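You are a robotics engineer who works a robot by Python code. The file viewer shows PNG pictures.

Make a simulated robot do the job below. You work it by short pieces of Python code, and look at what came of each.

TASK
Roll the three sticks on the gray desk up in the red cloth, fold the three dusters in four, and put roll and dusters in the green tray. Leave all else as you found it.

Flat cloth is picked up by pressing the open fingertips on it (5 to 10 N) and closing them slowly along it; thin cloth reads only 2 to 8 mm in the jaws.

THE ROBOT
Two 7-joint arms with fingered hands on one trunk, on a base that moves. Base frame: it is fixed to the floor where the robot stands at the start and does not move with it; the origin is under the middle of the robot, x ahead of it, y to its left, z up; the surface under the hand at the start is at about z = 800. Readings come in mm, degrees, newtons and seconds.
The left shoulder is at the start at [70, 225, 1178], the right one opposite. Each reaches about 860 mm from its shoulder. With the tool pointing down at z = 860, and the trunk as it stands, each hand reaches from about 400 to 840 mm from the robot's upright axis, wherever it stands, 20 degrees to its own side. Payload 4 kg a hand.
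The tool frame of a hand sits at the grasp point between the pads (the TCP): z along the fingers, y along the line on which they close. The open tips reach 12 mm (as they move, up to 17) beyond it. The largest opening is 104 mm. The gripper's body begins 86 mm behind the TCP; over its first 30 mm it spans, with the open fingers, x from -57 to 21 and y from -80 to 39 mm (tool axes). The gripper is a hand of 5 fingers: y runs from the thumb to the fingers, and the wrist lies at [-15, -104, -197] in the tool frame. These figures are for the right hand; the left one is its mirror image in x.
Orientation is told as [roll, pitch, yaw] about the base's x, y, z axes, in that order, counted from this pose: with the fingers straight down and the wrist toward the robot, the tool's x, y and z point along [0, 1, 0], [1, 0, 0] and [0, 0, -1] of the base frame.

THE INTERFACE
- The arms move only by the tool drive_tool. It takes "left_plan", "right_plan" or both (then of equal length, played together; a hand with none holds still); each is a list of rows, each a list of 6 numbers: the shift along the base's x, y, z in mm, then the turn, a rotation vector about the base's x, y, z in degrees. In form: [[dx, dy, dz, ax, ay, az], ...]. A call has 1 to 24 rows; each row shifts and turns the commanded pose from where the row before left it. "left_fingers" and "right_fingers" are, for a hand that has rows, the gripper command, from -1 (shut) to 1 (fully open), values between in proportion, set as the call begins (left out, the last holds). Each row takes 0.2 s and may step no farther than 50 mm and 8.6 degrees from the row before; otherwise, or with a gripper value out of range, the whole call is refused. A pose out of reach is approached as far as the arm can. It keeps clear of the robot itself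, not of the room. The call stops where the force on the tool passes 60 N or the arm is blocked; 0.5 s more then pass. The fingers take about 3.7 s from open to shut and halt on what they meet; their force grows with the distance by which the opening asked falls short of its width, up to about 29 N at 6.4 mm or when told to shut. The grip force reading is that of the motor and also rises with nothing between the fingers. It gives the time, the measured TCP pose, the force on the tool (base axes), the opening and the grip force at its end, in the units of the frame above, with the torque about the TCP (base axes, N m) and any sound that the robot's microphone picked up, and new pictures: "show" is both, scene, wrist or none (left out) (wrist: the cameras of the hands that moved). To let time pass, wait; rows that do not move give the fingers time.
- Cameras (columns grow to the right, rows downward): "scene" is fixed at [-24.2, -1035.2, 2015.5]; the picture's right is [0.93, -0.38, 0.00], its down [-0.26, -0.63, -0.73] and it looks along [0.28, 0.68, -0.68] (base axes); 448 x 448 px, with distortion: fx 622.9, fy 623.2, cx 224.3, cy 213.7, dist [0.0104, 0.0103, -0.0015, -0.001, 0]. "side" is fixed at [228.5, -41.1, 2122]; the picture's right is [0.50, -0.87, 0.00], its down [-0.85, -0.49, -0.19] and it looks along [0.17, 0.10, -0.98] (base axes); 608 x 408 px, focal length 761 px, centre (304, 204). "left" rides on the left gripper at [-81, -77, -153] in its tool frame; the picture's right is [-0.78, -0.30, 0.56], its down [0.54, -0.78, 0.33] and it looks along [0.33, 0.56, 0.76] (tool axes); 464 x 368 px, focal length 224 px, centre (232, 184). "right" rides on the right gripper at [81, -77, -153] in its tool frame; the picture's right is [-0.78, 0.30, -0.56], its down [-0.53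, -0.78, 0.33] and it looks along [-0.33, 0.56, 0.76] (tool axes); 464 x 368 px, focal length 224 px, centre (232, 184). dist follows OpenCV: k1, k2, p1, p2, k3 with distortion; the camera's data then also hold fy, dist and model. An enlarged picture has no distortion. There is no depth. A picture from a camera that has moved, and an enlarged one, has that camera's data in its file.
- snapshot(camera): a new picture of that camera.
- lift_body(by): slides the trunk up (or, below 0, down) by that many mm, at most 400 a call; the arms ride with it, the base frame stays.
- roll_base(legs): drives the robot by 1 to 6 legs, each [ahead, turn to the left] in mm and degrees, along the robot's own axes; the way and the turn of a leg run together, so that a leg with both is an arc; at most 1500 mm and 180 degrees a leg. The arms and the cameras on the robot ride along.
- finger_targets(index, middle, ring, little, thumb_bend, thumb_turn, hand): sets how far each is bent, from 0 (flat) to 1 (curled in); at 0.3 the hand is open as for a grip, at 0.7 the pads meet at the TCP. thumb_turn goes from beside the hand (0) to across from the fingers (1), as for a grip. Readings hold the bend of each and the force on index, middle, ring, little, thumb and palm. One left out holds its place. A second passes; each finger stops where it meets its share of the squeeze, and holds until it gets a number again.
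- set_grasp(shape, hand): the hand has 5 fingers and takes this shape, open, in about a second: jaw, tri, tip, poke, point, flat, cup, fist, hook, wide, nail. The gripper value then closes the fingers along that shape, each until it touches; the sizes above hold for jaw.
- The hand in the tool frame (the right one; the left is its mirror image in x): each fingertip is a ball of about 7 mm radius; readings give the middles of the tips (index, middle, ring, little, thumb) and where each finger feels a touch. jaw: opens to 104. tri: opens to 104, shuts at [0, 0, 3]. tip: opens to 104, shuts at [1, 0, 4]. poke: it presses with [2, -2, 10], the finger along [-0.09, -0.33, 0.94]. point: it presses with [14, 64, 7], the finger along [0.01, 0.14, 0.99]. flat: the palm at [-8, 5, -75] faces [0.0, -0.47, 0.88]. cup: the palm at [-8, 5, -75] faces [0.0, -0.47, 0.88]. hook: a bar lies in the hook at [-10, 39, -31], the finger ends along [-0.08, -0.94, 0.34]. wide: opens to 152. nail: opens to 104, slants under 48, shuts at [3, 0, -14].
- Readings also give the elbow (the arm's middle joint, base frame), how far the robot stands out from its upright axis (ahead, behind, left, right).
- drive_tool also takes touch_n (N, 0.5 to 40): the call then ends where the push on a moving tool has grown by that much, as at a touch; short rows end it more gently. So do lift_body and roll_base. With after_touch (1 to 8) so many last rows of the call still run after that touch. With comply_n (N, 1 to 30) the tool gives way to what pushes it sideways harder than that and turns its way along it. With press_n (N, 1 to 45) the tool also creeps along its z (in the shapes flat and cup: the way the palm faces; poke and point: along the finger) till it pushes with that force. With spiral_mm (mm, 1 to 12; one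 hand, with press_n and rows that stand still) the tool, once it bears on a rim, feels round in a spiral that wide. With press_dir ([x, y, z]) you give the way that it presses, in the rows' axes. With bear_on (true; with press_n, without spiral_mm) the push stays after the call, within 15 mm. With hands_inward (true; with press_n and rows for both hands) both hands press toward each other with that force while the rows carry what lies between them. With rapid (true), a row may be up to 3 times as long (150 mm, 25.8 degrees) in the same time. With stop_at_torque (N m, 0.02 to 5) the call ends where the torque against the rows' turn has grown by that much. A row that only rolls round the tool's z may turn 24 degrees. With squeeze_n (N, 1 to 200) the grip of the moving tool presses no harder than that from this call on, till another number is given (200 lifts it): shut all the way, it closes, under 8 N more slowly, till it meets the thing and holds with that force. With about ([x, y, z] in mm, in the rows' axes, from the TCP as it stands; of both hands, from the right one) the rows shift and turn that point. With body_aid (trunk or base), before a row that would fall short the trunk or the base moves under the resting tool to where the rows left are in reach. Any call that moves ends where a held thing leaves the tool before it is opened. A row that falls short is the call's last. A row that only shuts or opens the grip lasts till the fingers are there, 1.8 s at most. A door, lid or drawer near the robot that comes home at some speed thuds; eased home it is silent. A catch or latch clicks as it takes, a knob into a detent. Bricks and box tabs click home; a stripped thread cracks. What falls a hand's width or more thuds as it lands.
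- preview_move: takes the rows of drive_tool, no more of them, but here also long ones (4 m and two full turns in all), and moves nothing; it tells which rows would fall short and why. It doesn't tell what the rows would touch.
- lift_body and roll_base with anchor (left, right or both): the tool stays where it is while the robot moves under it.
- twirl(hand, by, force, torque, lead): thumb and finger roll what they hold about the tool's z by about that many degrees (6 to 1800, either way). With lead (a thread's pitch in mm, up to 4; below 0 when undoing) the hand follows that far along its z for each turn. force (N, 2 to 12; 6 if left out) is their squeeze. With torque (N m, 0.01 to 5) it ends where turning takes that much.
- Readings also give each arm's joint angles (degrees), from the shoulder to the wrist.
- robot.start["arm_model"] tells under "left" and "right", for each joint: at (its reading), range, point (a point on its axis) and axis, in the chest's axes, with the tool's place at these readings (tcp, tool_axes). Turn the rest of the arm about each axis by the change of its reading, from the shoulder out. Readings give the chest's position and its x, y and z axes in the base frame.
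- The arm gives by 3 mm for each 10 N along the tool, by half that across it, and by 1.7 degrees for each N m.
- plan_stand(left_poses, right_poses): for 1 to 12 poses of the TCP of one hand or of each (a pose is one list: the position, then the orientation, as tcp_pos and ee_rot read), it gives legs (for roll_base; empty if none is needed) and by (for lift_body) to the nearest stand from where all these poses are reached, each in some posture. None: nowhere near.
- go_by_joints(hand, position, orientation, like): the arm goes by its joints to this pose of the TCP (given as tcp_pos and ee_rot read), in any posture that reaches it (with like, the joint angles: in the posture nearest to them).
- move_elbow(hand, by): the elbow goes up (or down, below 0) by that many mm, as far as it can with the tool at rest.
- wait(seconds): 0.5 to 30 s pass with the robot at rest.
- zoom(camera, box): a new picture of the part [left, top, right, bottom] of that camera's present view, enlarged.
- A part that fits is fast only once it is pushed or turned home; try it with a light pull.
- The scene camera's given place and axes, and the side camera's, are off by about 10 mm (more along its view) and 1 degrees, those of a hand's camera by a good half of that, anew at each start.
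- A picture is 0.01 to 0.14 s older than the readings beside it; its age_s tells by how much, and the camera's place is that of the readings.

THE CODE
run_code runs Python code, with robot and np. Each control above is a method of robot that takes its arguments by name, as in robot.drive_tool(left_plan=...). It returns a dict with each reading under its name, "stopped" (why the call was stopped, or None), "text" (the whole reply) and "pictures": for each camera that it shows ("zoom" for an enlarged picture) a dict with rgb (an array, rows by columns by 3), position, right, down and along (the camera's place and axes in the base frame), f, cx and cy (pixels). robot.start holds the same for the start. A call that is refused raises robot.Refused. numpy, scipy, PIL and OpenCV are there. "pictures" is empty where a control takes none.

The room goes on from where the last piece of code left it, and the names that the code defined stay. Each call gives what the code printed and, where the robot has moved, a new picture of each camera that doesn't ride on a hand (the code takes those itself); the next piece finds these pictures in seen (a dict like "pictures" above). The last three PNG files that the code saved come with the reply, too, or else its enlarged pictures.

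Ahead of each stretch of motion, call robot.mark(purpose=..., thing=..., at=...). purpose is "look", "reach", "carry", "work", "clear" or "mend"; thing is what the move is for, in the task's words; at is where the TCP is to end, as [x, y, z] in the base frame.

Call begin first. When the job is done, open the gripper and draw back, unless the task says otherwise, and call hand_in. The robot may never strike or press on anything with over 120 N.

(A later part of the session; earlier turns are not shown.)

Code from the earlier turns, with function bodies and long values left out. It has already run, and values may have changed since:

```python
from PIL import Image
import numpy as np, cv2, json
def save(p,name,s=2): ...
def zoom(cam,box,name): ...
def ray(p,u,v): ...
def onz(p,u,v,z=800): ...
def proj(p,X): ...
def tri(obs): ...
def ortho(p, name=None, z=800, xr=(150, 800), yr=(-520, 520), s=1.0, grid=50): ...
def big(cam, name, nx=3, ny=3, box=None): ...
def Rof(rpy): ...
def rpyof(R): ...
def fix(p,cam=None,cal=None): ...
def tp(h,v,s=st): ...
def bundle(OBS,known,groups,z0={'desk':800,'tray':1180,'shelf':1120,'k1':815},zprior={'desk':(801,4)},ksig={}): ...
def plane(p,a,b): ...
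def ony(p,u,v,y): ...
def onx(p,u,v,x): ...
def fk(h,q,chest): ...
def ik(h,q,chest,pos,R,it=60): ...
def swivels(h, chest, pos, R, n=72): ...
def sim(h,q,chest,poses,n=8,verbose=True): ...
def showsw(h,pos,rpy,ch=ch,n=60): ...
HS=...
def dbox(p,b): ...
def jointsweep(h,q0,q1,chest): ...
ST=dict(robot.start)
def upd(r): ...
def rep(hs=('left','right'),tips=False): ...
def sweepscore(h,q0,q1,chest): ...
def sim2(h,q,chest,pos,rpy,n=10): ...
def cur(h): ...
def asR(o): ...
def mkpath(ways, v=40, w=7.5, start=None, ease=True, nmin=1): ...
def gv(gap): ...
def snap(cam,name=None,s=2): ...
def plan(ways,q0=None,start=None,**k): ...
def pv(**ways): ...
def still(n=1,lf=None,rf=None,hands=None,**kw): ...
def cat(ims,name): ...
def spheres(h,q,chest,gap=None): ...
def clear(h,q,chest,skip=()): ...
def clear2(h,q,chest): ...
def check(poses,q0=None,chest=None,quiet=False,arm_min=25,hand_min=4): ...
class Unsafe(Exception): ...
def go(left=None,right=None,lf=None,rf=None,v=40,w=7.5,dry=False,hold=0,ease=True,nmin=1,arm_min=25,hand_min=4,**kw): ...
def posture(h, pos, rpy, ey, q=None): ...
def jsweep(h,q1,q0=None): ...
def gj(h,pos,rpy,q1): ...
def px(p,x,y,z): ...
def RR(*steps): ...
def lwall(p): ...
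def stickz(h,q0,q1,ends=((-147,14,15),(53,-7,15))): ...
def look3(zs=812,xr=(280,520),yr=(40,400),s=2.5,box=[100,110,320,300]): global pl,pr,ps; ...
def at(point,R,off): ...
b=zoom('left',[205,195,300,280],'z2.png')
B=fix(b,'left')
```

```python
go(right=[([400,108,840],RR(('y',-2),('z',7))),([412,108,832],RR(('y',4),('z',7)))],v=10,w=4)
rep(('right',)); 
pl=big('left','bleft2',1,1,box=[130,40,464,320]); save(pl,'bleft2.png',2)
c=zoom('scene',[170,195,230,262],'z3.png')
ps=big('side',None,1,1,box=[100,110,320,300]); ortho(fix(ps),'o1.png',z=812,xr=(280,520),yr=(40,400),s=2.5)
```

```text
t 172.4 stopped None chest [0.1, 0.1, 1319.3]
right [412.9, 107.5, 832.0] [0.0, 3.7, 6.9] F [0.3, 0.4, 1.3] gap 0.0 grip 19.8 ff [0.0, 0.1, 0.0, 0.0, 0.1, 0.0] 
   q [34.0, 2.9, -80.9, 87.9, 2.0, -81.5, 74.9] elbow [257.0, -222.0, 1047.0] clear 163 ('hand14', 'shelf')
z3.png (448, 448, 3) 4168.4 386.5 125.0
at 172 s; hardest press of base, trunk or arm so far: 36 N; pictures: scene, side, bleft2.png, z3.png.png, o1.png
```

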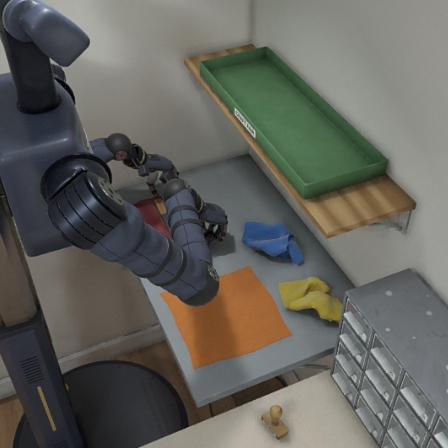

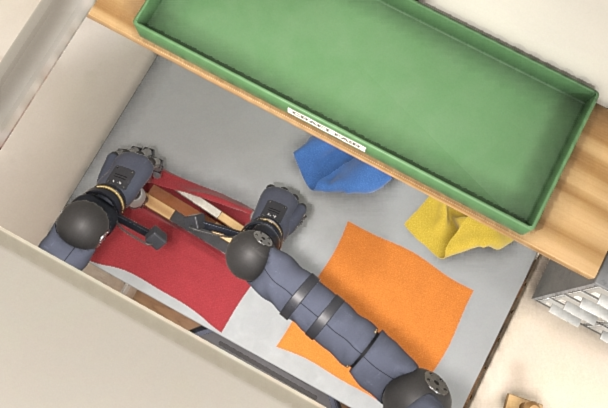

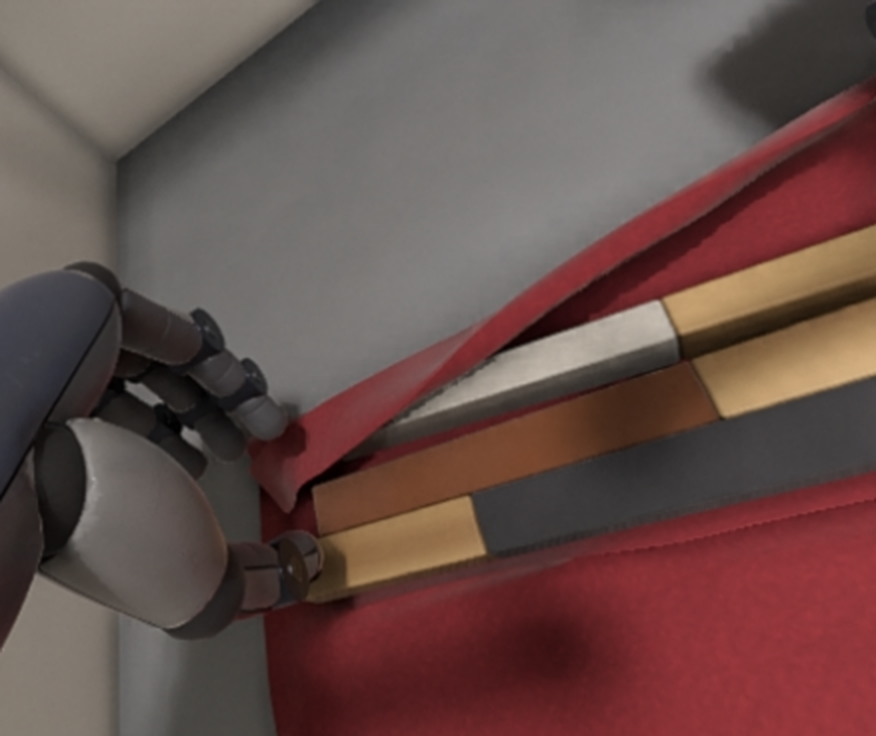

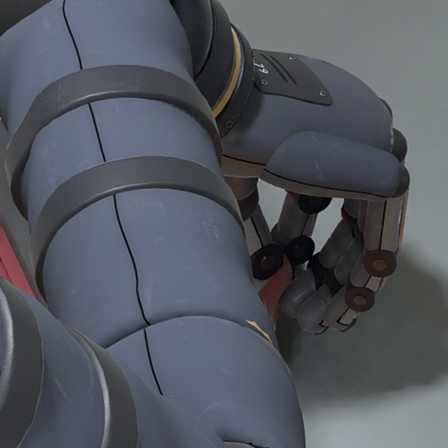

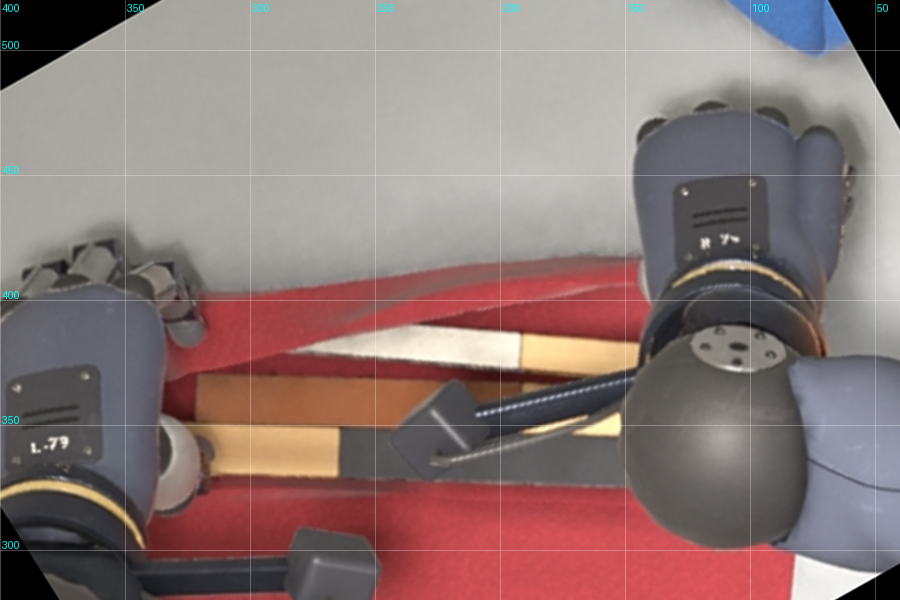

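```python
pr=big('right','bright2',1,1,box=[0,60,320,330]); save(pr,'bright2.png',2)
a=zoom('right',[190,190,290,280],'z1.png')
c=zoom('side',[170,170,262,232],'z3.png')
```

```text
z1.png (368, 464, 3) 917.5 199.3 -24.5
z3.png (408, 608, 3) 5010.1 883.1 223.7
at 172 s; hardest press of base, trunk or arm so far: 36 N; pictures: bright2.png, z1.png.png, z3.png.png
```

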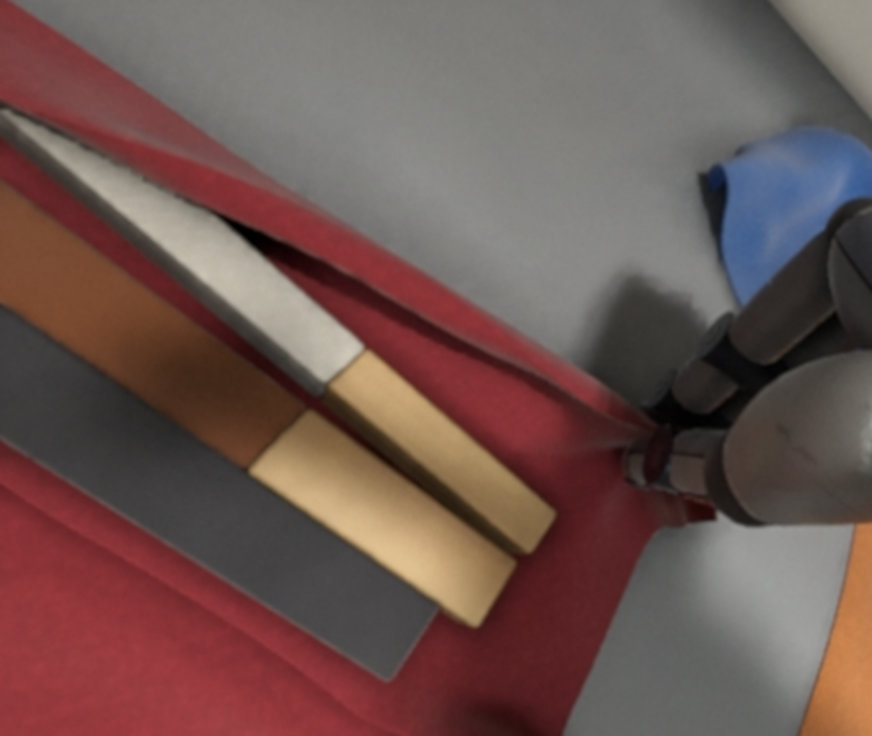

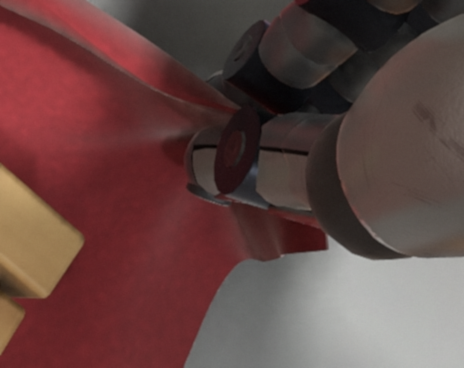

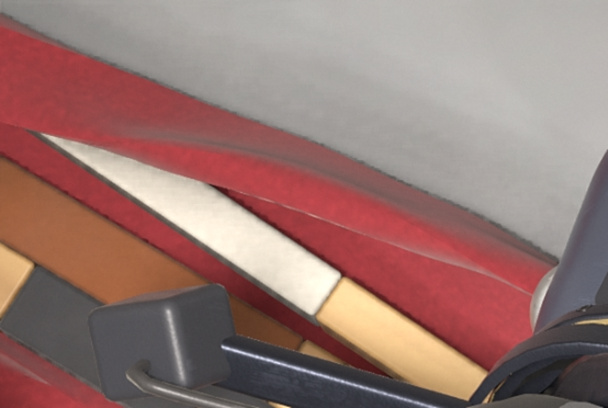

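```python
A=fix(a,'right')
for nm,(u,v) in dict(Ecorner=(326,248),Etop=(325,222),mid=(281,255),foot=(245,260),F=(232,205)).items():
    print(nm,[ony(A,u,v,y).round(1) for y in (82,88,94)], onz(A,u,v,801).round(1))
p,R=cur('right'); R=asR(R)
print([ (p+R@np.array(t)).round(1) for t in ST['right_fingertips']])
c=zoom('scene',[195,222,225,252],'z3.png')
```

```text
Ecorner [array([400.4,  82. , 839.2]), array([396.3,  88. , 847.9]), array([392.2,  94. , 856.6])] [418.4  55.7 801. ]
Etop [array([406.5,  82. , 835.5]), array([402.1,  88. , 844.4]), array([397.6,  94. , 853.4])] [423.8  58.8 801. ]
mid [array([399.4,  82. , 825.1]), array([395.3,  88. , 834.6]), array([391.3,  94. , 844.2])] [409.6  66.9 801. ]
foot [array([398.6,  82. , 812.4]), array([394.6,  88. , 822.7]), array([390.6,  94. , 833. ])] [403.1  75.4 801. ]
F [array([414.2,  82. , 796. ]), array([409.3,  88. , 807.3]), array([404.4,  94. , 818.6])] [412.   84.6 801. ]
[array([416.3, 109.6, 827.2]), array([413.1,  94.1, 828. ]), array([416.1,  81. , 830.9]), array([420.4,  65.1, 844.1]), array([405. , 105.4, 828.7])]
z3.png (448, 448, 3) 9308.6 437.8 -124.7
at 172 s; hardest press of base, trunk or arm so far: 36 N; pictures: z3.png.png
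```

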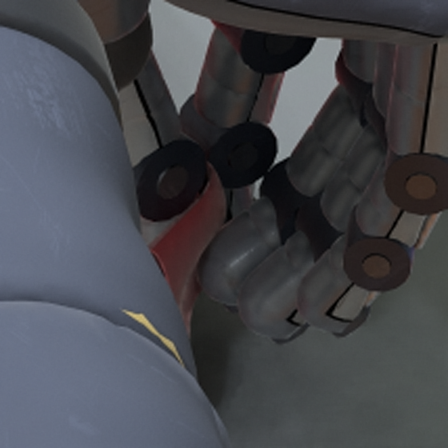

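```python
Rr=RR(('y',2),('z',5))
go(right=[([419,108,824],Rr),([419,108,820],Rr),([413,108,816],Rr),([408,108,814],Rr)],v=5,w=4)
rep(('right',)); 
a=zoom('right',[170,170,300,280],'z1.png')
c=zoom('scene',[192,225,228,261],'z3.png')
```

```text
t 174.1 stopped None chest [0.1, 0.1, 1319.6]
right [408.5, 108.3, 814.3] [0.2, 2.2, 5.3] F [0.4, 0.1, 1.7] gap 0.0 grip 20.0 ff [0.1, 0.1, 0.0, 0.1, 0.0, 0.0] 
   q [32.6, 2.5, -82.7, 85.6, -1.4, -79.7, 78.6] elbow [250.0, -219.0, 1043.0] clear 184 ('hand14', 'shelf')
z1.png (368, 464, 3) 750.7 222.0 46.8
z3.png (448, 448, 3) 7742.7 401.8 -140.3
at 174 s; hardest press of base, trunk or arm so far: 36 N; pictures: scene, side, z1.png.png, z3.png.png
```

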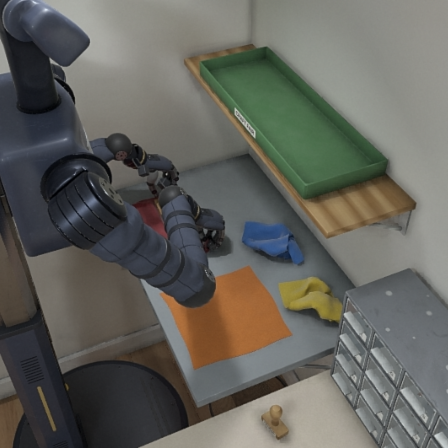

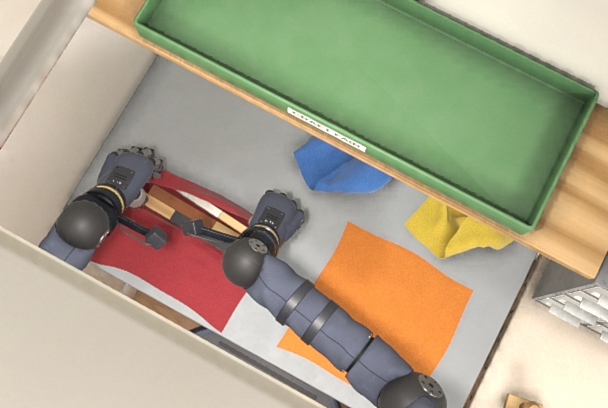

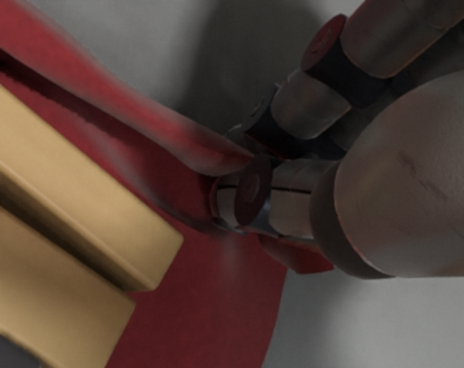

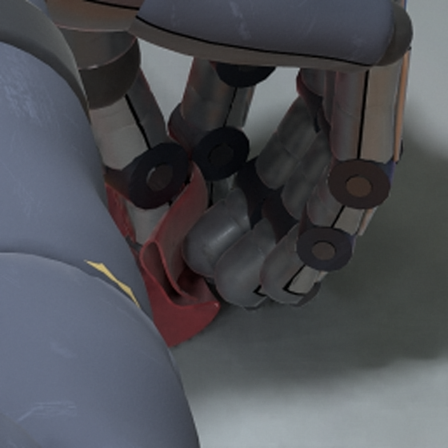

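```python
Rr=RR(('y',2),('z',5))
go(right=[([420,107,826],Rr),([442,105,833],Rr)],v=10,w=4)
rep(('right',)); 
pr=big('right','bright2',1,1,box=[0,60,320,330]); save(pr,'bright2.png',2)
c=zoom('scene',[195,215,235,255],'z3.png')
ps=big('side',None,1,1,box=[100,110,320,300]); ortho(fix(ps),'o1.png',z=812,xr=(280,520),yr=(40,400),s=2.5)
```

```text
t 175.5 stopped None chest [0.1, 0.1, 1319.6]
right [441.4, 105.0, 832.3] [0.0, 1.9, 4.8] F [-0.4, -1.0, 1.6] gap 0.0 grip 20.2 ff [0.1, 0.0, 0.1, 0.0, 0.0, 0.1] 
   q [35.4, 2.1, -79.7, 84.2, 1.2, -79.4, 75.6] elbow [264.0, -218.0, 1052.0] clear 149 ('hand14', 'shelf')
z3.png (448, 448, 3) 6976.6 328.1 -14.3
at 176 s; hardest press of base, trunk or arm so far: 36 N; pictures: scene, side, bright2.png, z3.png.png, o1.png
```

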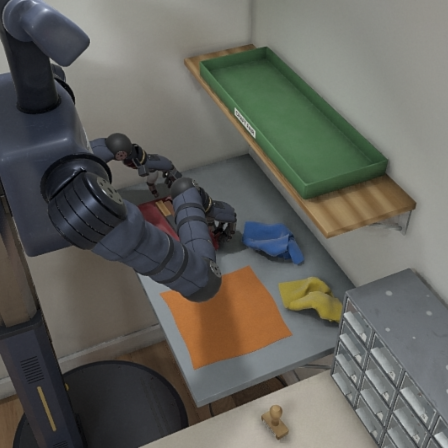

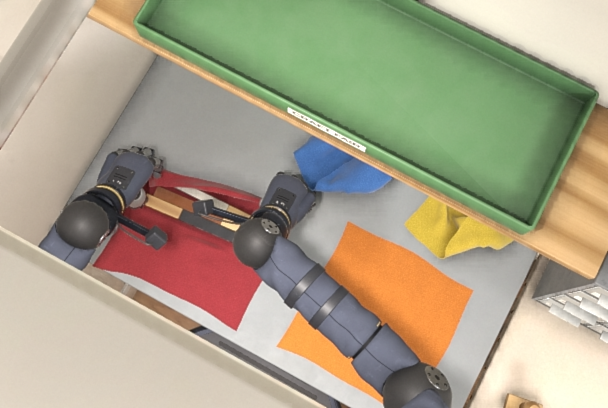

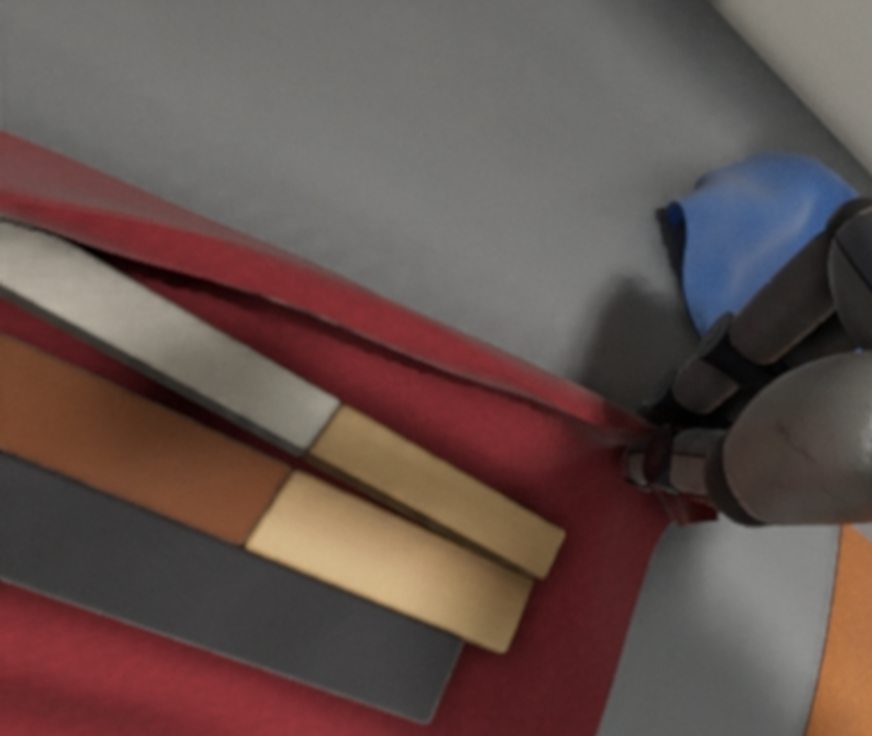

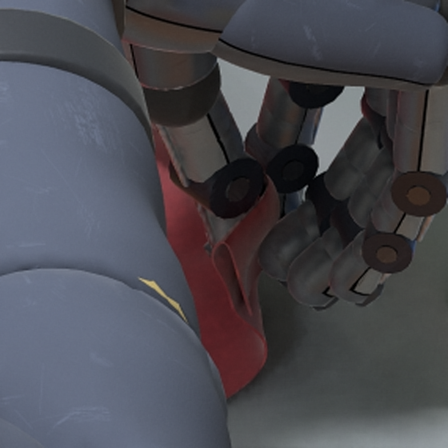

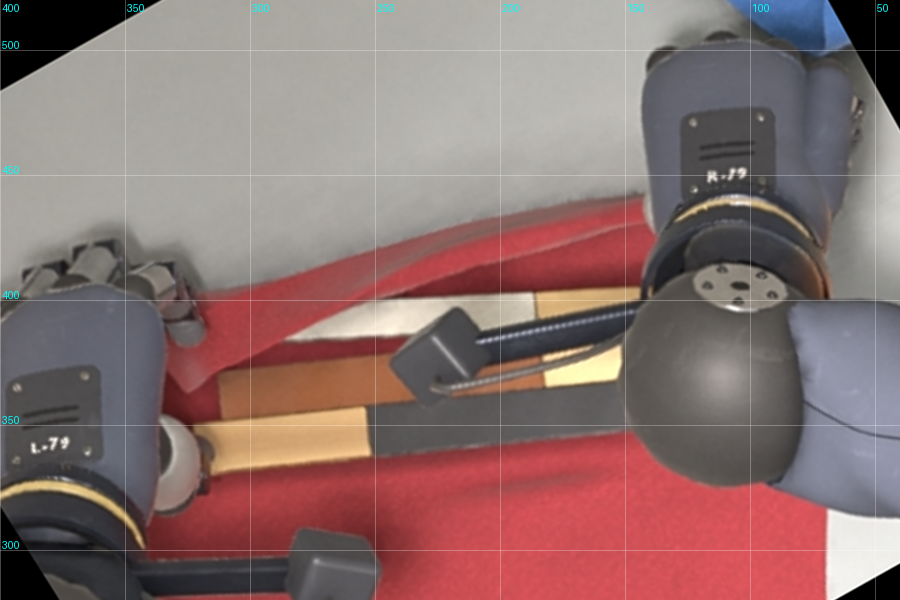

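```python
c=zoom('scene',[208,228,226,252],'z3.png')
def enh(p,name,s=2,lo=1,hi=99,gam=0.8):
    im=np.asarray(p['rgb']).astype(np.float32); a_,b_=np.percentile(im,[lo,hi]); im=((im-a_)/(b_-a_)).clip(0,1)**gam*255
    im=cv2.resize(im,None,fx=s,fy=s,interpolation=cv2.INTER_CUBIC).clip(0,255).astype(np.uint8); Image.fromarray(im).save(name+'.png')
enh(c,'z3e',2)
a=zoom('right',[225,215,275,265],'z1.png'); enh(a,'z1e',2)
b=zoom('left',[370,60,464,140],'z2.png'); enh(b,'z2e',2)
import os
for f in ('z3.png.png','z1.png.png','z2.png.png'): os.remove(f)
```

```text
z3.png (448, 448, 3) 9468.2 335.3 -176.1
z1.png (368, 464, 3) 1651.5 99.5 -228.2
z2.png (368, 464, 3) 1032.2 -603.2 570.4
at 176 s; hardest press of base, trunk or arm so far: 36 N; pictures: z3e.png, z1e.png, z2e.png
```

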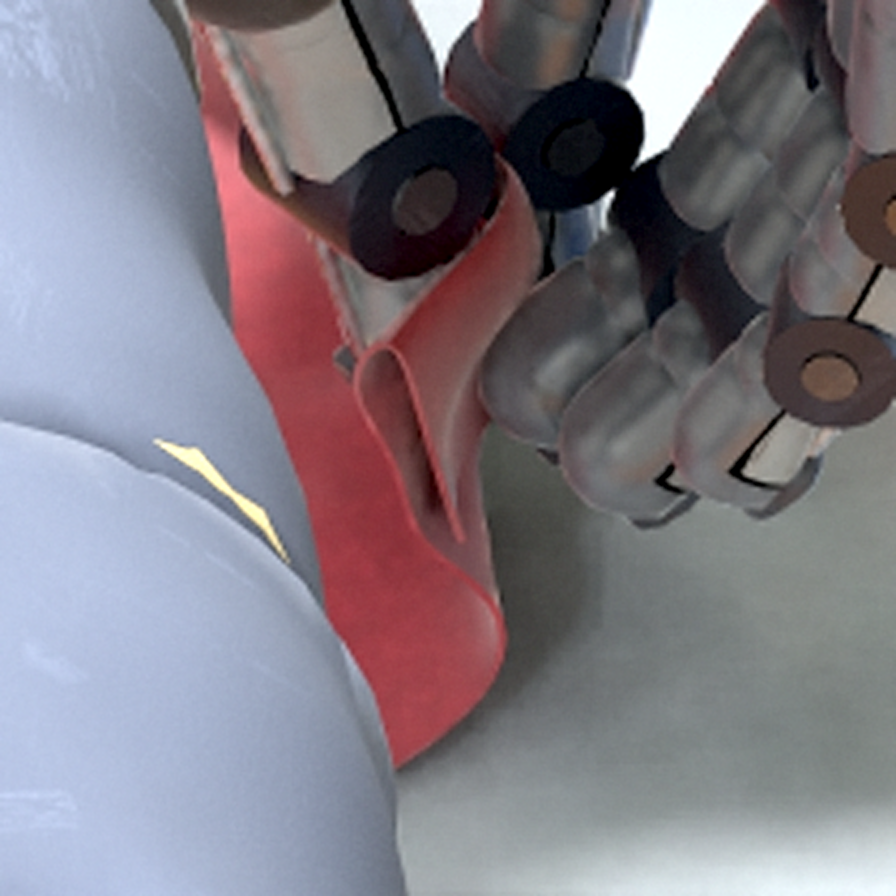

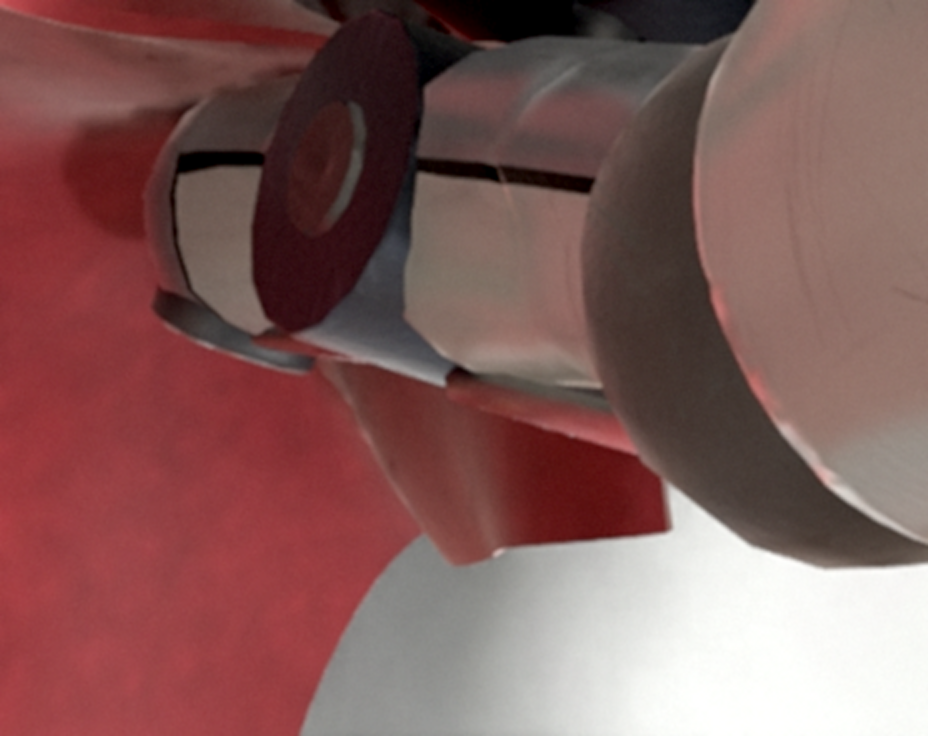

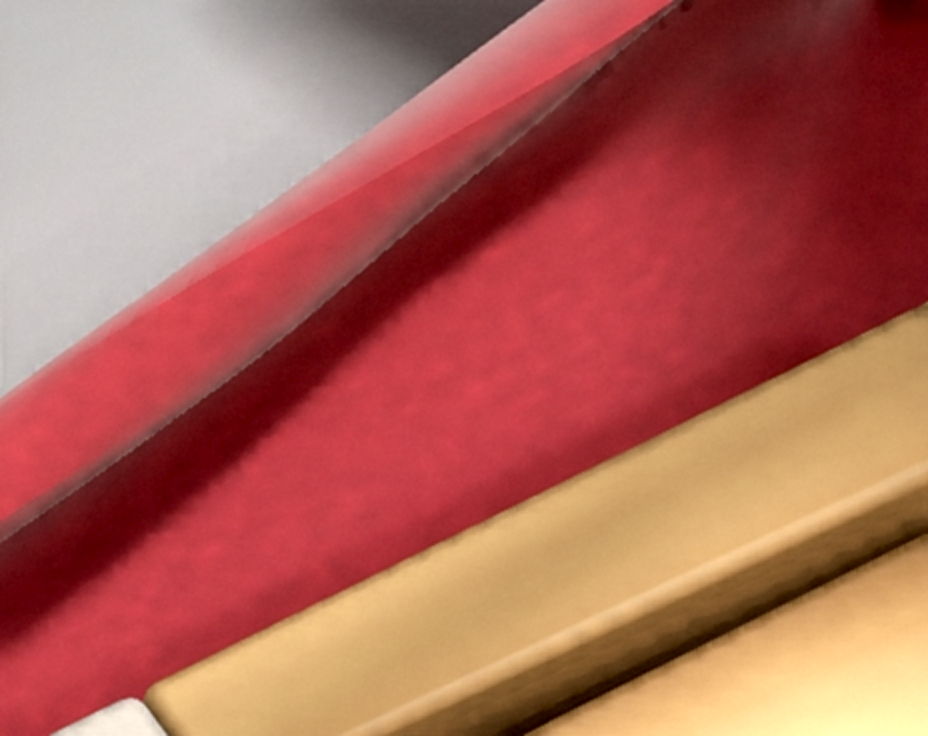

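```python
print(HS)
def hsph(h,pose,gap=None):
    p,R=pose; R=asR(R); p=np.array(p,float); m=np.array([1,1,1]) if h=='right' else np.array([-1,1,1])
    g=ST[h+'_finger_gap'] if gap is None else gap; k=104-g; S=[]
    for i,(c,r) in enumerate(HS):
        c=np.array(c,float)
        if i<4: c[1]-=k*0.5
        elif i==4: c[1]+=k*0.5
        elif i in(5,6): c[1]-=k*0.27
        S.append((p+R@(c*m),r,i))
    return S
def hh(L,Rr_,gl=None,gr=None):
    return min((round(float(np.linalg.norm(a[0]-b[0])-a[1]-b[1])),a[2],b[2]) for a in hsph('left',L,gl) for b in hsph('right',Rr_,gr))
def hhpath(left=None,right=None,**k):
    ways={h:W for h,W in (('left',left),('right',right)) if W is not None}
    rows,poses=mkpath(ways,**k); n=len(next(iter(poses.values())))
    PL=poses.get('left',[cur('left')]*n); PR=poses.get('right',[cur('right')]*n)
    return min(hh(a_,b_) for a_,b_ in zip(PL,PR))
print(hh(cur('left'),cur('right')))
b=zoom('left',[205,170,330,280],'z2.png'); B=fix(b,'left')
c=zoom('side',[140,160,215,215],'z3.png'); C=fix(c,'side')
ortho(C,'o1.png',z=819,xr=(330,440),yr=(230,350),s=6,grid=10)
```

```text
[([6, 59, 3], 8), ([-11, 59, 4], 8), ([-28, 60, 0], 8), ([-43, 57, -19], 8), ([0, -59, 2], 8), ([-11, 64, -40], 10), ([-43, 50, -50], 10), ([7, 33, -73], 14), ([-40, 30, -80], 16), ([-12, 28, -88], 16), ([0, -39, -46], 13), ([0, -23, -82], 22), ([-15, -20, -115], 35), ([-15, -65, -150], 42), ([-15, -104, -197], 44), ([90, -85, -171], 26)]
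(27, 15, 15)
z2.png (368, 464, 3) 750.7 113.2 46.8
z3.png (408, 608, 3) 5647.7 1242.4 326.4
at 176 s; hardest press of base, trunk or arm so far: 36 N; pictures: z2.png.png, z3.png.png, o1.png
```

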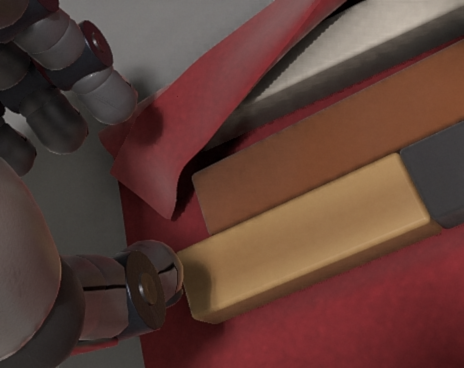

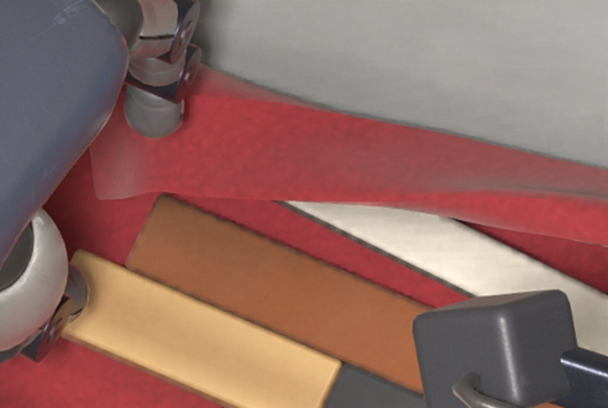

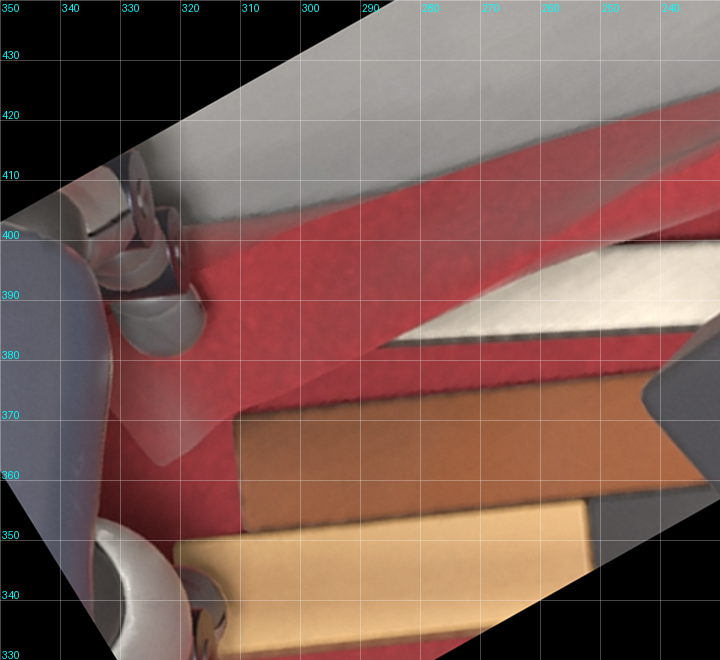

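```python
Rl=RR(('y',-14),('z',10)); TH=[0,-24.8,2.6]
Rr=RR(('y',26),('z',9))
l0=at([360,300,835],Rl,TH); l1=at([365,300,823.3],Rl,TH)
r0=([442,105,834],RR(('y',17),('z',7))); r1=([443,105,834],Rr)
print(l1[0],hhpath([l0,l1],[r0,r1]))
arc=[at(p_,Rl,TH) for p_ in ([371,300,825],[378,301,829.5],[388,302,833],[402,304,832],[418,306,826])]
print([hh(x,r1) for x in arc])
plan({'left':[l0,l1]+arc})
if go(left=[l0,l1],right=[r0,r1],dry=True):
    go(left=[l0,l1],right=[r0,r1],v=12,w=6)
    rep()
    b=zoom('left',[205,150,380,290],'z2.png')
    c=zoom('scene',[195,215,235,255],'z3.png')
    pr=big('right','bright2',1,1,box=[0,60,320,330]); save(pr,'bright2.png',2)
```

```text
[388.1 304.1 831.8] (33, 15, 15)
[(95, 15, 15), (87, 15, 15), (77, 15, 15), (64, 15, 15), (51, 15, 15)]
 chk left 5 rows q [-20.  13.   4. 111.   1. -42.  16.] elbow [ -19.  300. 1010.] err 0.0 margin 20 arm 57 ('fore0.0', 'lwall') hand 59 ('hand10', 'desk')
 chk left 5 rows q [-29.  11.   5. 117.  -1. -38.  17.] elbow [ -71.  291. 1028.] err 0.0 margin 20 arm 55 ('fore0.0', 'lwall') hand 56 ('hand10', 'desk')
 chk right 5 rows q [ 42.  -4. -71.  69.  29. -83.  56.] elbow [ 293. -185. 1079.] err 0.0 margin 19 arm 84 ('fore0.8', 'shelf') hand 71 ('hand10', 'desk')
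5 rows; every row is in reach
{'left_touch': [None, None, None, None, [-3.3, -27.0, 12.5]]}
t 177.2 stopped None chest [-0.4, -0.2, 1318.8]
left [387.7, 304.1, 832.9] [0.2, -14.2, 10.1] F [-0.1, -0.2, 1.6] gap 32.7 grip 0.2 ff [0.1, 0.0, 0.0, 0.0, 2.4, 0.1] 
   q [-29.5, 13.6, 3.6, 117.2, -3.2, -38.6, 21.6] elbow [-71.0, 304.0, 1030.0] clear 71 ('fore0.0', 'lwall')
right [442.3, 105.2, 834.9] [-0.1, 25.8, 9.2] F [2.0, 0.9, -0.6] gap 0.0 grip 20.1 ff [0.1, 0.0, 0.0, 0.1, 0.0, 0.0] 
   q [45.2, -2.6, -76.1, 69.3, 33.4, -80.9, 59.4] elbow [307.0, -191.0, 1091.0] clear 77 ('hand14', 'shelf')
z2.png (368, 464, 3) 589.8 73.0 89.4
z3.png (448, 448, 3) 6976.6 328.1 -14.3
at 177 s; hardest press of base, trunk or arm so far: 36 N; pictures: scene, side, z2.png.png, z3.png.png, bright2.png
```

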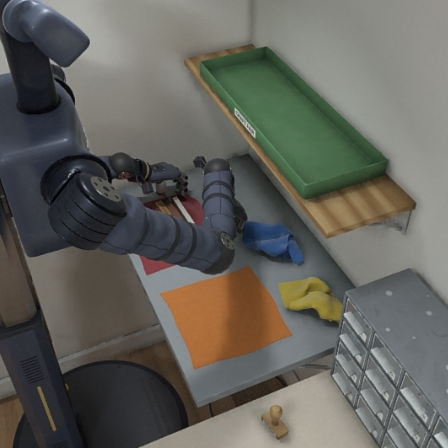

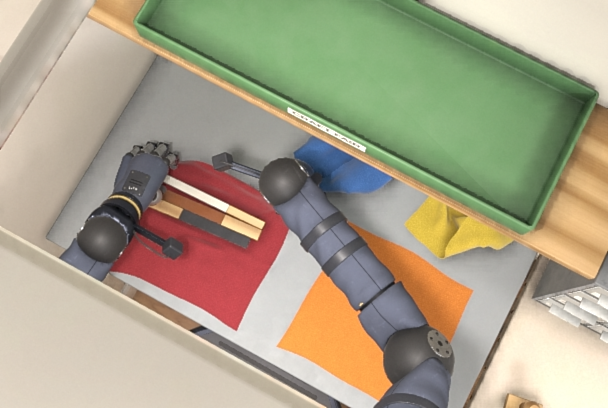

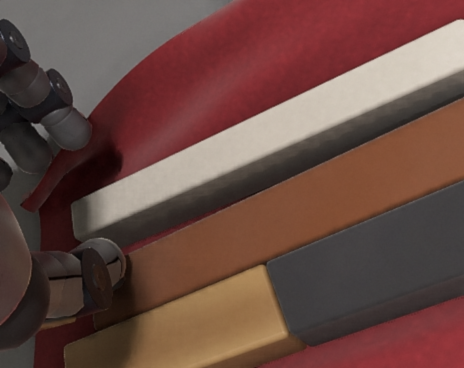

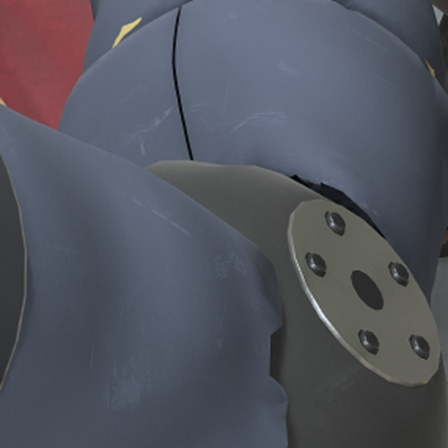

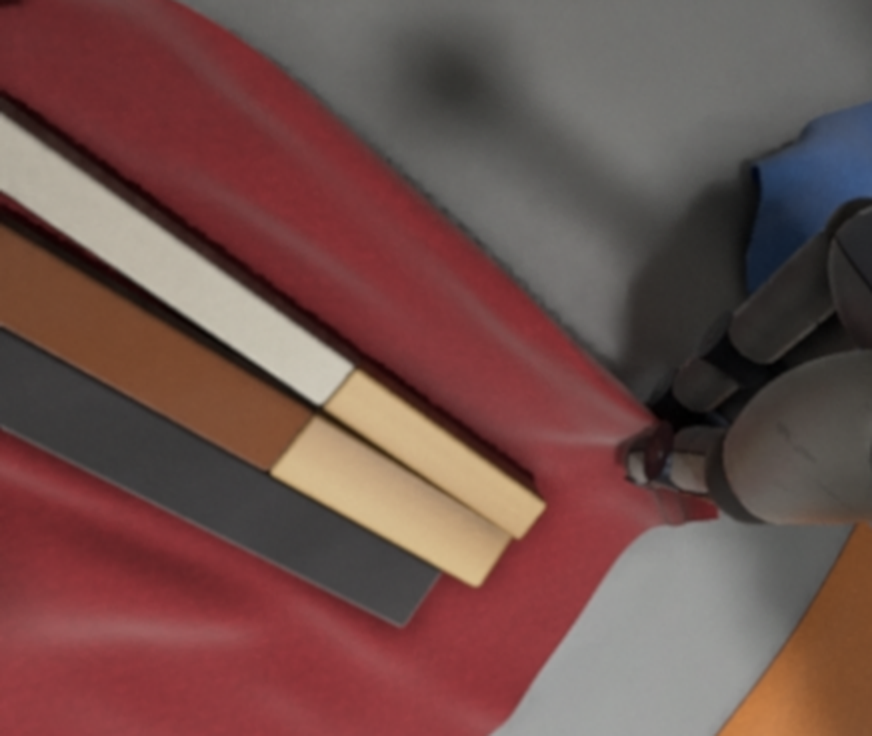

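```python
pl=big('left','bleft2',1,1,box=[170,60,464,300]); save(pl,'bleft2.png',2)
ps=big('side',None,2,2,box=[100,110,320,340]); ortho(fix(ps),'o1.png',z=808,xr=(200,520),yr=(40,400),s=2.5)
c=zoom('scene',[160,165,225,225],'z3.png')
```

```text
z3.png (448, 448, 3) 4298.2 443.3 352.9
at 177 s; hardest press of base, trunk or arm so far: 36 N; pictures: bleft2.png, o1.png, z3.png.png
```

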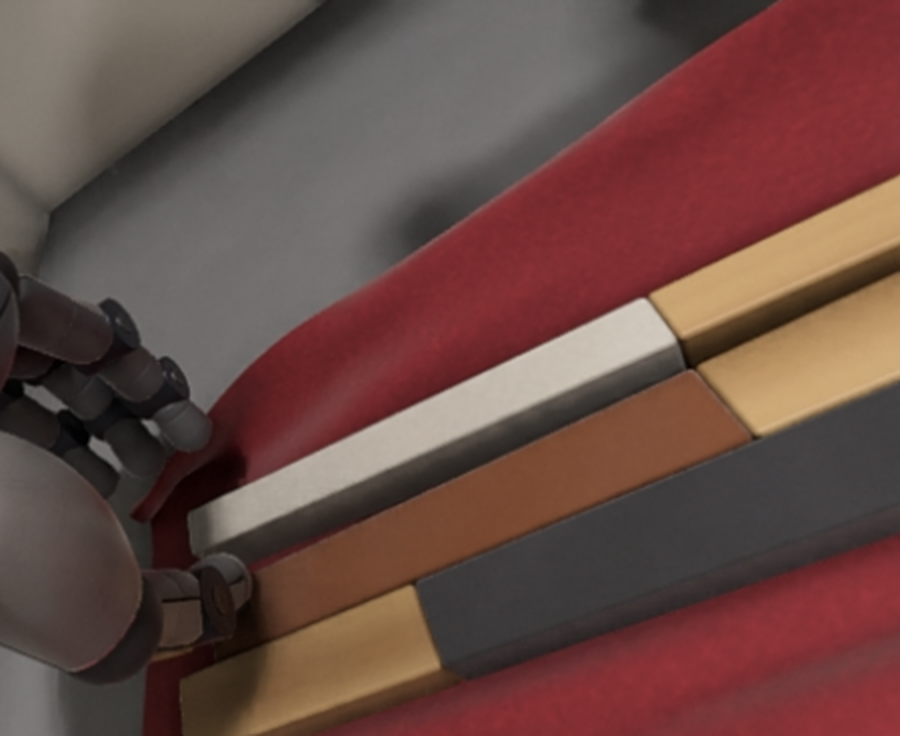

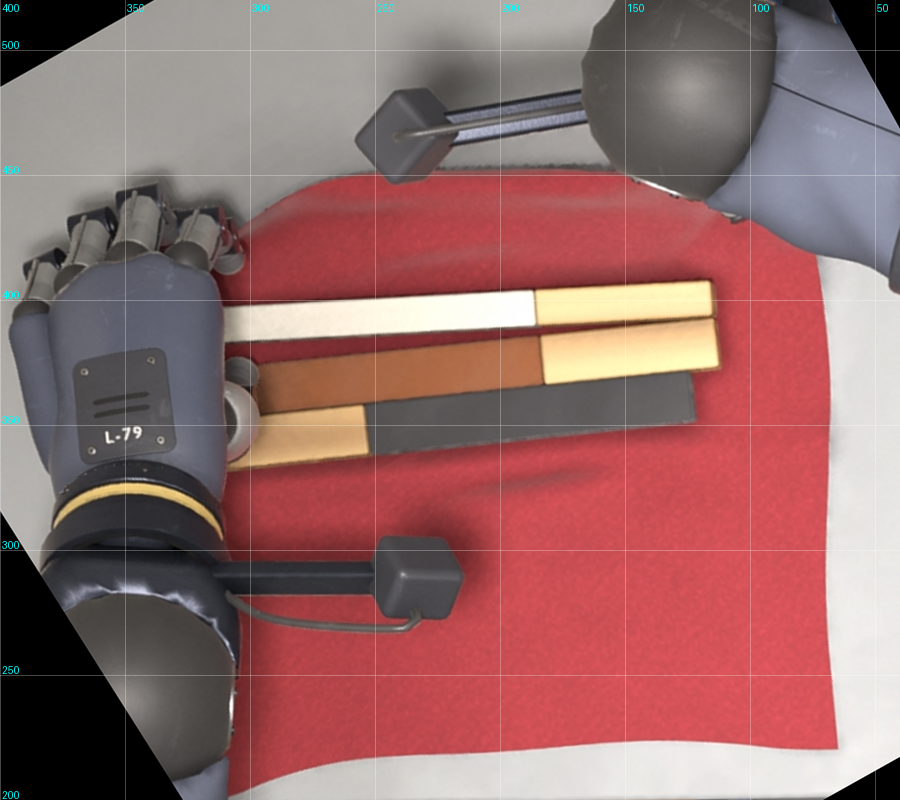

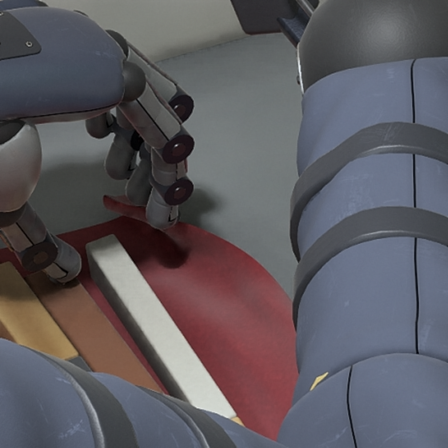

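```python
b=zoom('left',[200,170,290,250],'z2.png'); B=fix(b,'left')
c=zoom('scene',[168,184,196,208],'z3.png'); C=fix(c,'scene')
p,R=cur('left'); R=asR(R)
print([ (p+R@np.array(t)).round(1) for t in ST['left_fingertips']])
```

```text
z2.png (368, 464, 3) 1032.2 172.2 64.4
z3.png (448, 448, 3) 9468.2 866.5 492.7
[array([411.7, 302. , 834.5]), array([409.6, 319.2, 834.8]), array([405.4, 336.3, 838.3]), array([401.9, 348.8, 852. ]), array([365.1, 299.9, 824. ])]
at 177 s; hardest press of base, trunk or arm so far: 36 N; pictures: z2.png.png, z3.png.png
```

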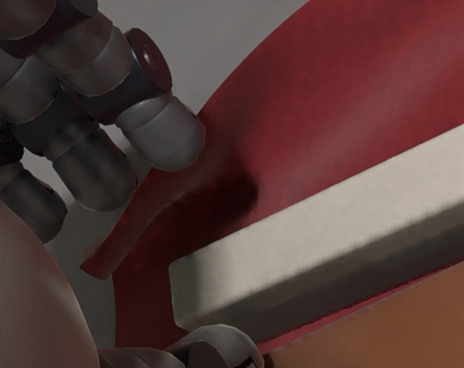

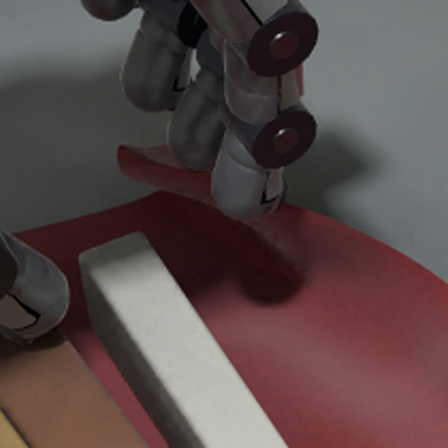

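```python
print(tri([(B,80,266),(C,119,146)]),tri([(B,105,278),(C,120,168)]))
print('silver top corners',tri([(B,169,262),(C,140,232)]),tri([(B,176,322),(C,80,255)]))
ec=[(119,146),(170,168),(215,178),(290,203),(340,222),(400,252),(447,292)]
EC=np.concatenate([np.linspace(ec[i],ec[i+1],30) for i in range(len(ec)-1)])
for u,v in [(125,212),(150,172),(205,108),(240,62),(275,25),(305,0)]:
    res=[tri([(B,u,v),(C,*e)]) for e in EC]; k=np.argmin([r[1][0] for r in res]); print((u,v),EC[k].round(0),res[k][0].round(1),res[k][1])
```

```text
(array([397.4, 331.1, 827. ]), [0.7, 0.7]) (array([396.8, 329.7, 821.7]), [0.0, 0.0])
silver top corners (array([395.2, 313.8, 819.4]), [0.9, 0.9]) (array([382.7, 313.7, 817.7]), [0.8, 0.8])
(125, 212) [156. 162.] [399.  312.8 835.6] [0.0, 0.0]
(150, 172) [176. 169.] [399.3 301.  842.7] [0.0, 0.0]
(205, 108) [293. 204.] [421.4 297.7 828.7] [0.0, 0.0]
(240, 62) [338. 221.] [426.8 287.2 830.7] [0.0, 0.0]
(275, 25) [381. 243.] [432.4 278.6 830.2] [0.0, 0.0]
(305, 0) [415. 264.] [436.6 271.9 828.5] [0.0, 0.0]
at 177 s; hardest press of base, trunk or arm so far: 36 N; pictures: none, as the robot has not moved
```

```python
c=zoom('side',[165,150,265,217],'z3.png'); enh(c,'z3e',2,gam=1.0); os.remove('z3.png.png')
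a=zoom('right',[40,40,280,240],'z1.png'); enh(a,'z1e',2); os.remove('z1.png.png')
A=fix(a,'right'); C=fix(c,'side')
```

```text
z3.png (408, 608, 3) 4628.9 845.1 328.6
z1.png (368, 464, 3) 412.9 364.5 265.0
at 177 s; hardest press of base, trunk or arm so far: 36 N; pictures: z3e.png, z1e.png
```

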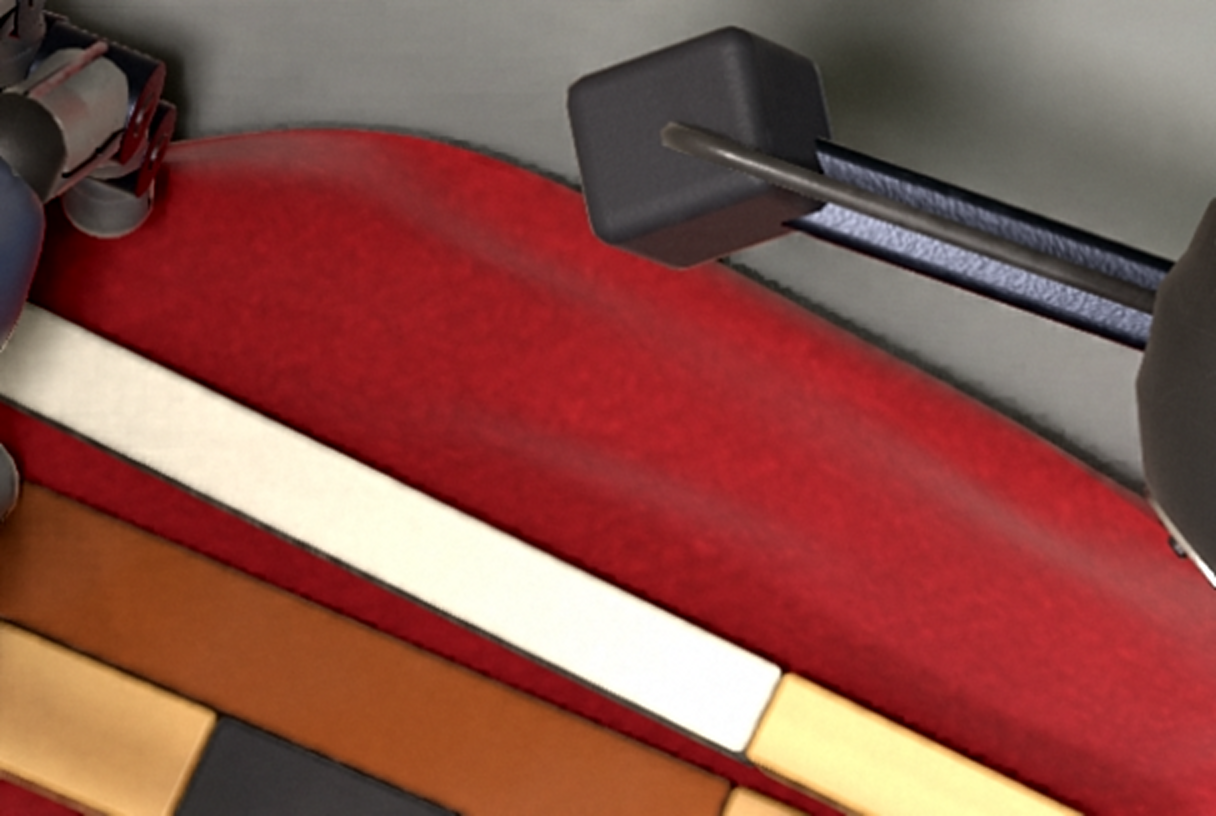

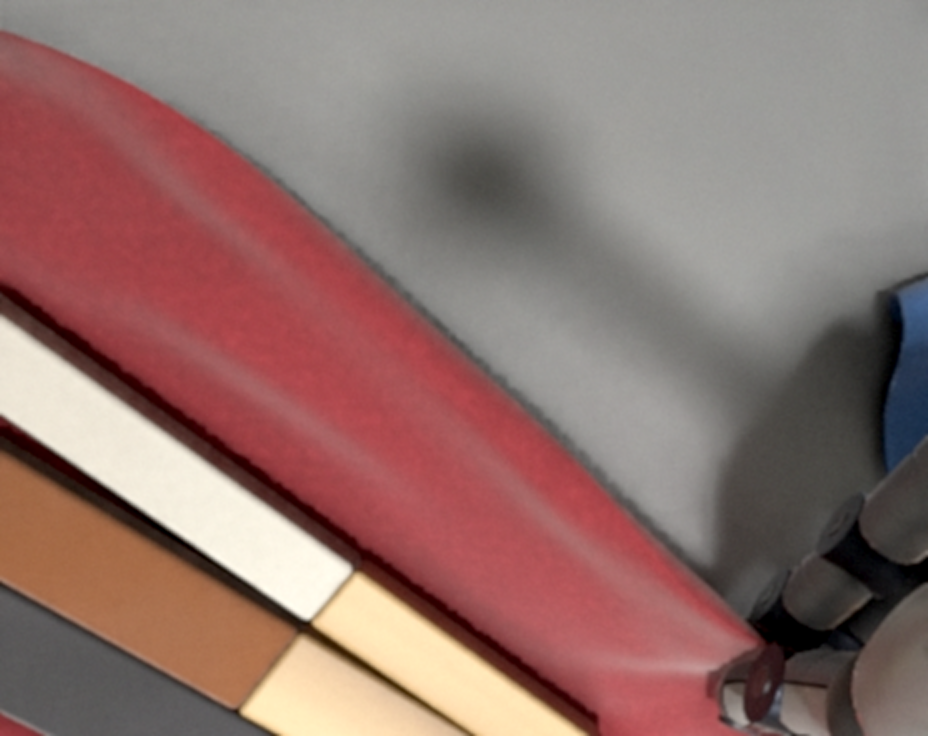

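```python
PL=fix(pl,'left')
for u,v in [(310,318),(380,277),(450,229),(550,160),(650,85),(780,2)]:
    print((u,v),[onx(PL,u/2,v/2,x).round(1) for x in (446,451)])
print(PL['rgb'].shape)
```

```text
(310, 318) [array([446. , 263.9, 821.1]), array([451. , 265.9, 816.5])]
(380, 277) [array([446. , 239.1, 822.7]), array([451. , 240.2, 818.2])]
(450, 229) [array([446. , 216. , 826.4]), array([451. , 216.4, 822. ])]
(550, 160) [array([446. , 187.5, 831.1]), array([451. , 187. , 826.9])]
(650, 85) [array([446. , 163. , 836.7]), array([451. , 161.8, 832.7])]
(780, 2) [array([446. , 137. , 839.4]), array([451. , 134.9, 835.4])]
(368, 450, 3)
at 177 s; hardest press of base, trunk or arm so far: 36 N; pictures: none, as the robot has not moved
```

```python
r1=([440,105,839],RR(('y',8),('z',9)))
print(hhpath(None,[r1]))
go(right=[r1],v=10,w=5)
rep()
c=zoom('side',[150,150,270,230],'z3.png')
b=zoom('left',[200,40,464,250],'z2.png')
c2=zoom('scene',[160,175,240,255],'z4.png')
```

```text
(44, 15, 15)
{'left_touch': [None, None, None, None, [-4.6, -28.2, 12.2]]}
t 178.5 stopped None chest [-0.2, 0.0, 1318.8]
left [388.0, 304.2, 833.4] [0.2, -14.1, 10.1] F [0.3, -0.4, 1.8] gap 32.9 grip 0.0 ff [0.0, 0.0, 0.0, 0.2, 2.5, 0.0] 
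   q [-29.5, 13.7, 3.6, 117.3, -3.1, -38.7, 21.5] elbow [-70.0, 304.0, 1030.0] clear 70 ('fore0.0', 'lwall')
right [439.8, 104.6, 839.1] [0.1, 8.1, 8.9] F [1.3, 0.5, 0.7] gap 0.0 grip 20.1 ff [0.0, 0.0, 0.0, 0.0, 0.1, 0.0] 
   q [41.5, 3.0, -82.2, 83.9, 14.0, -78.6, 72.4] elbow [291.0, -222.0, 1073.0] clear 122 ('hand14', 'shelf')
z3.png (408, 608, 3) 3857.4 780.3 274.9
z2.png (368, 464, 3) 393.2 57.4 252.3
z4.png (448, 448, 3) 3488.3 359.7 216.6
at 179 s; hardest press of base, trunk or arm so far: 36 N; pictures: scene, side, z3.png.png, z2.png.png, z4.png.png
```

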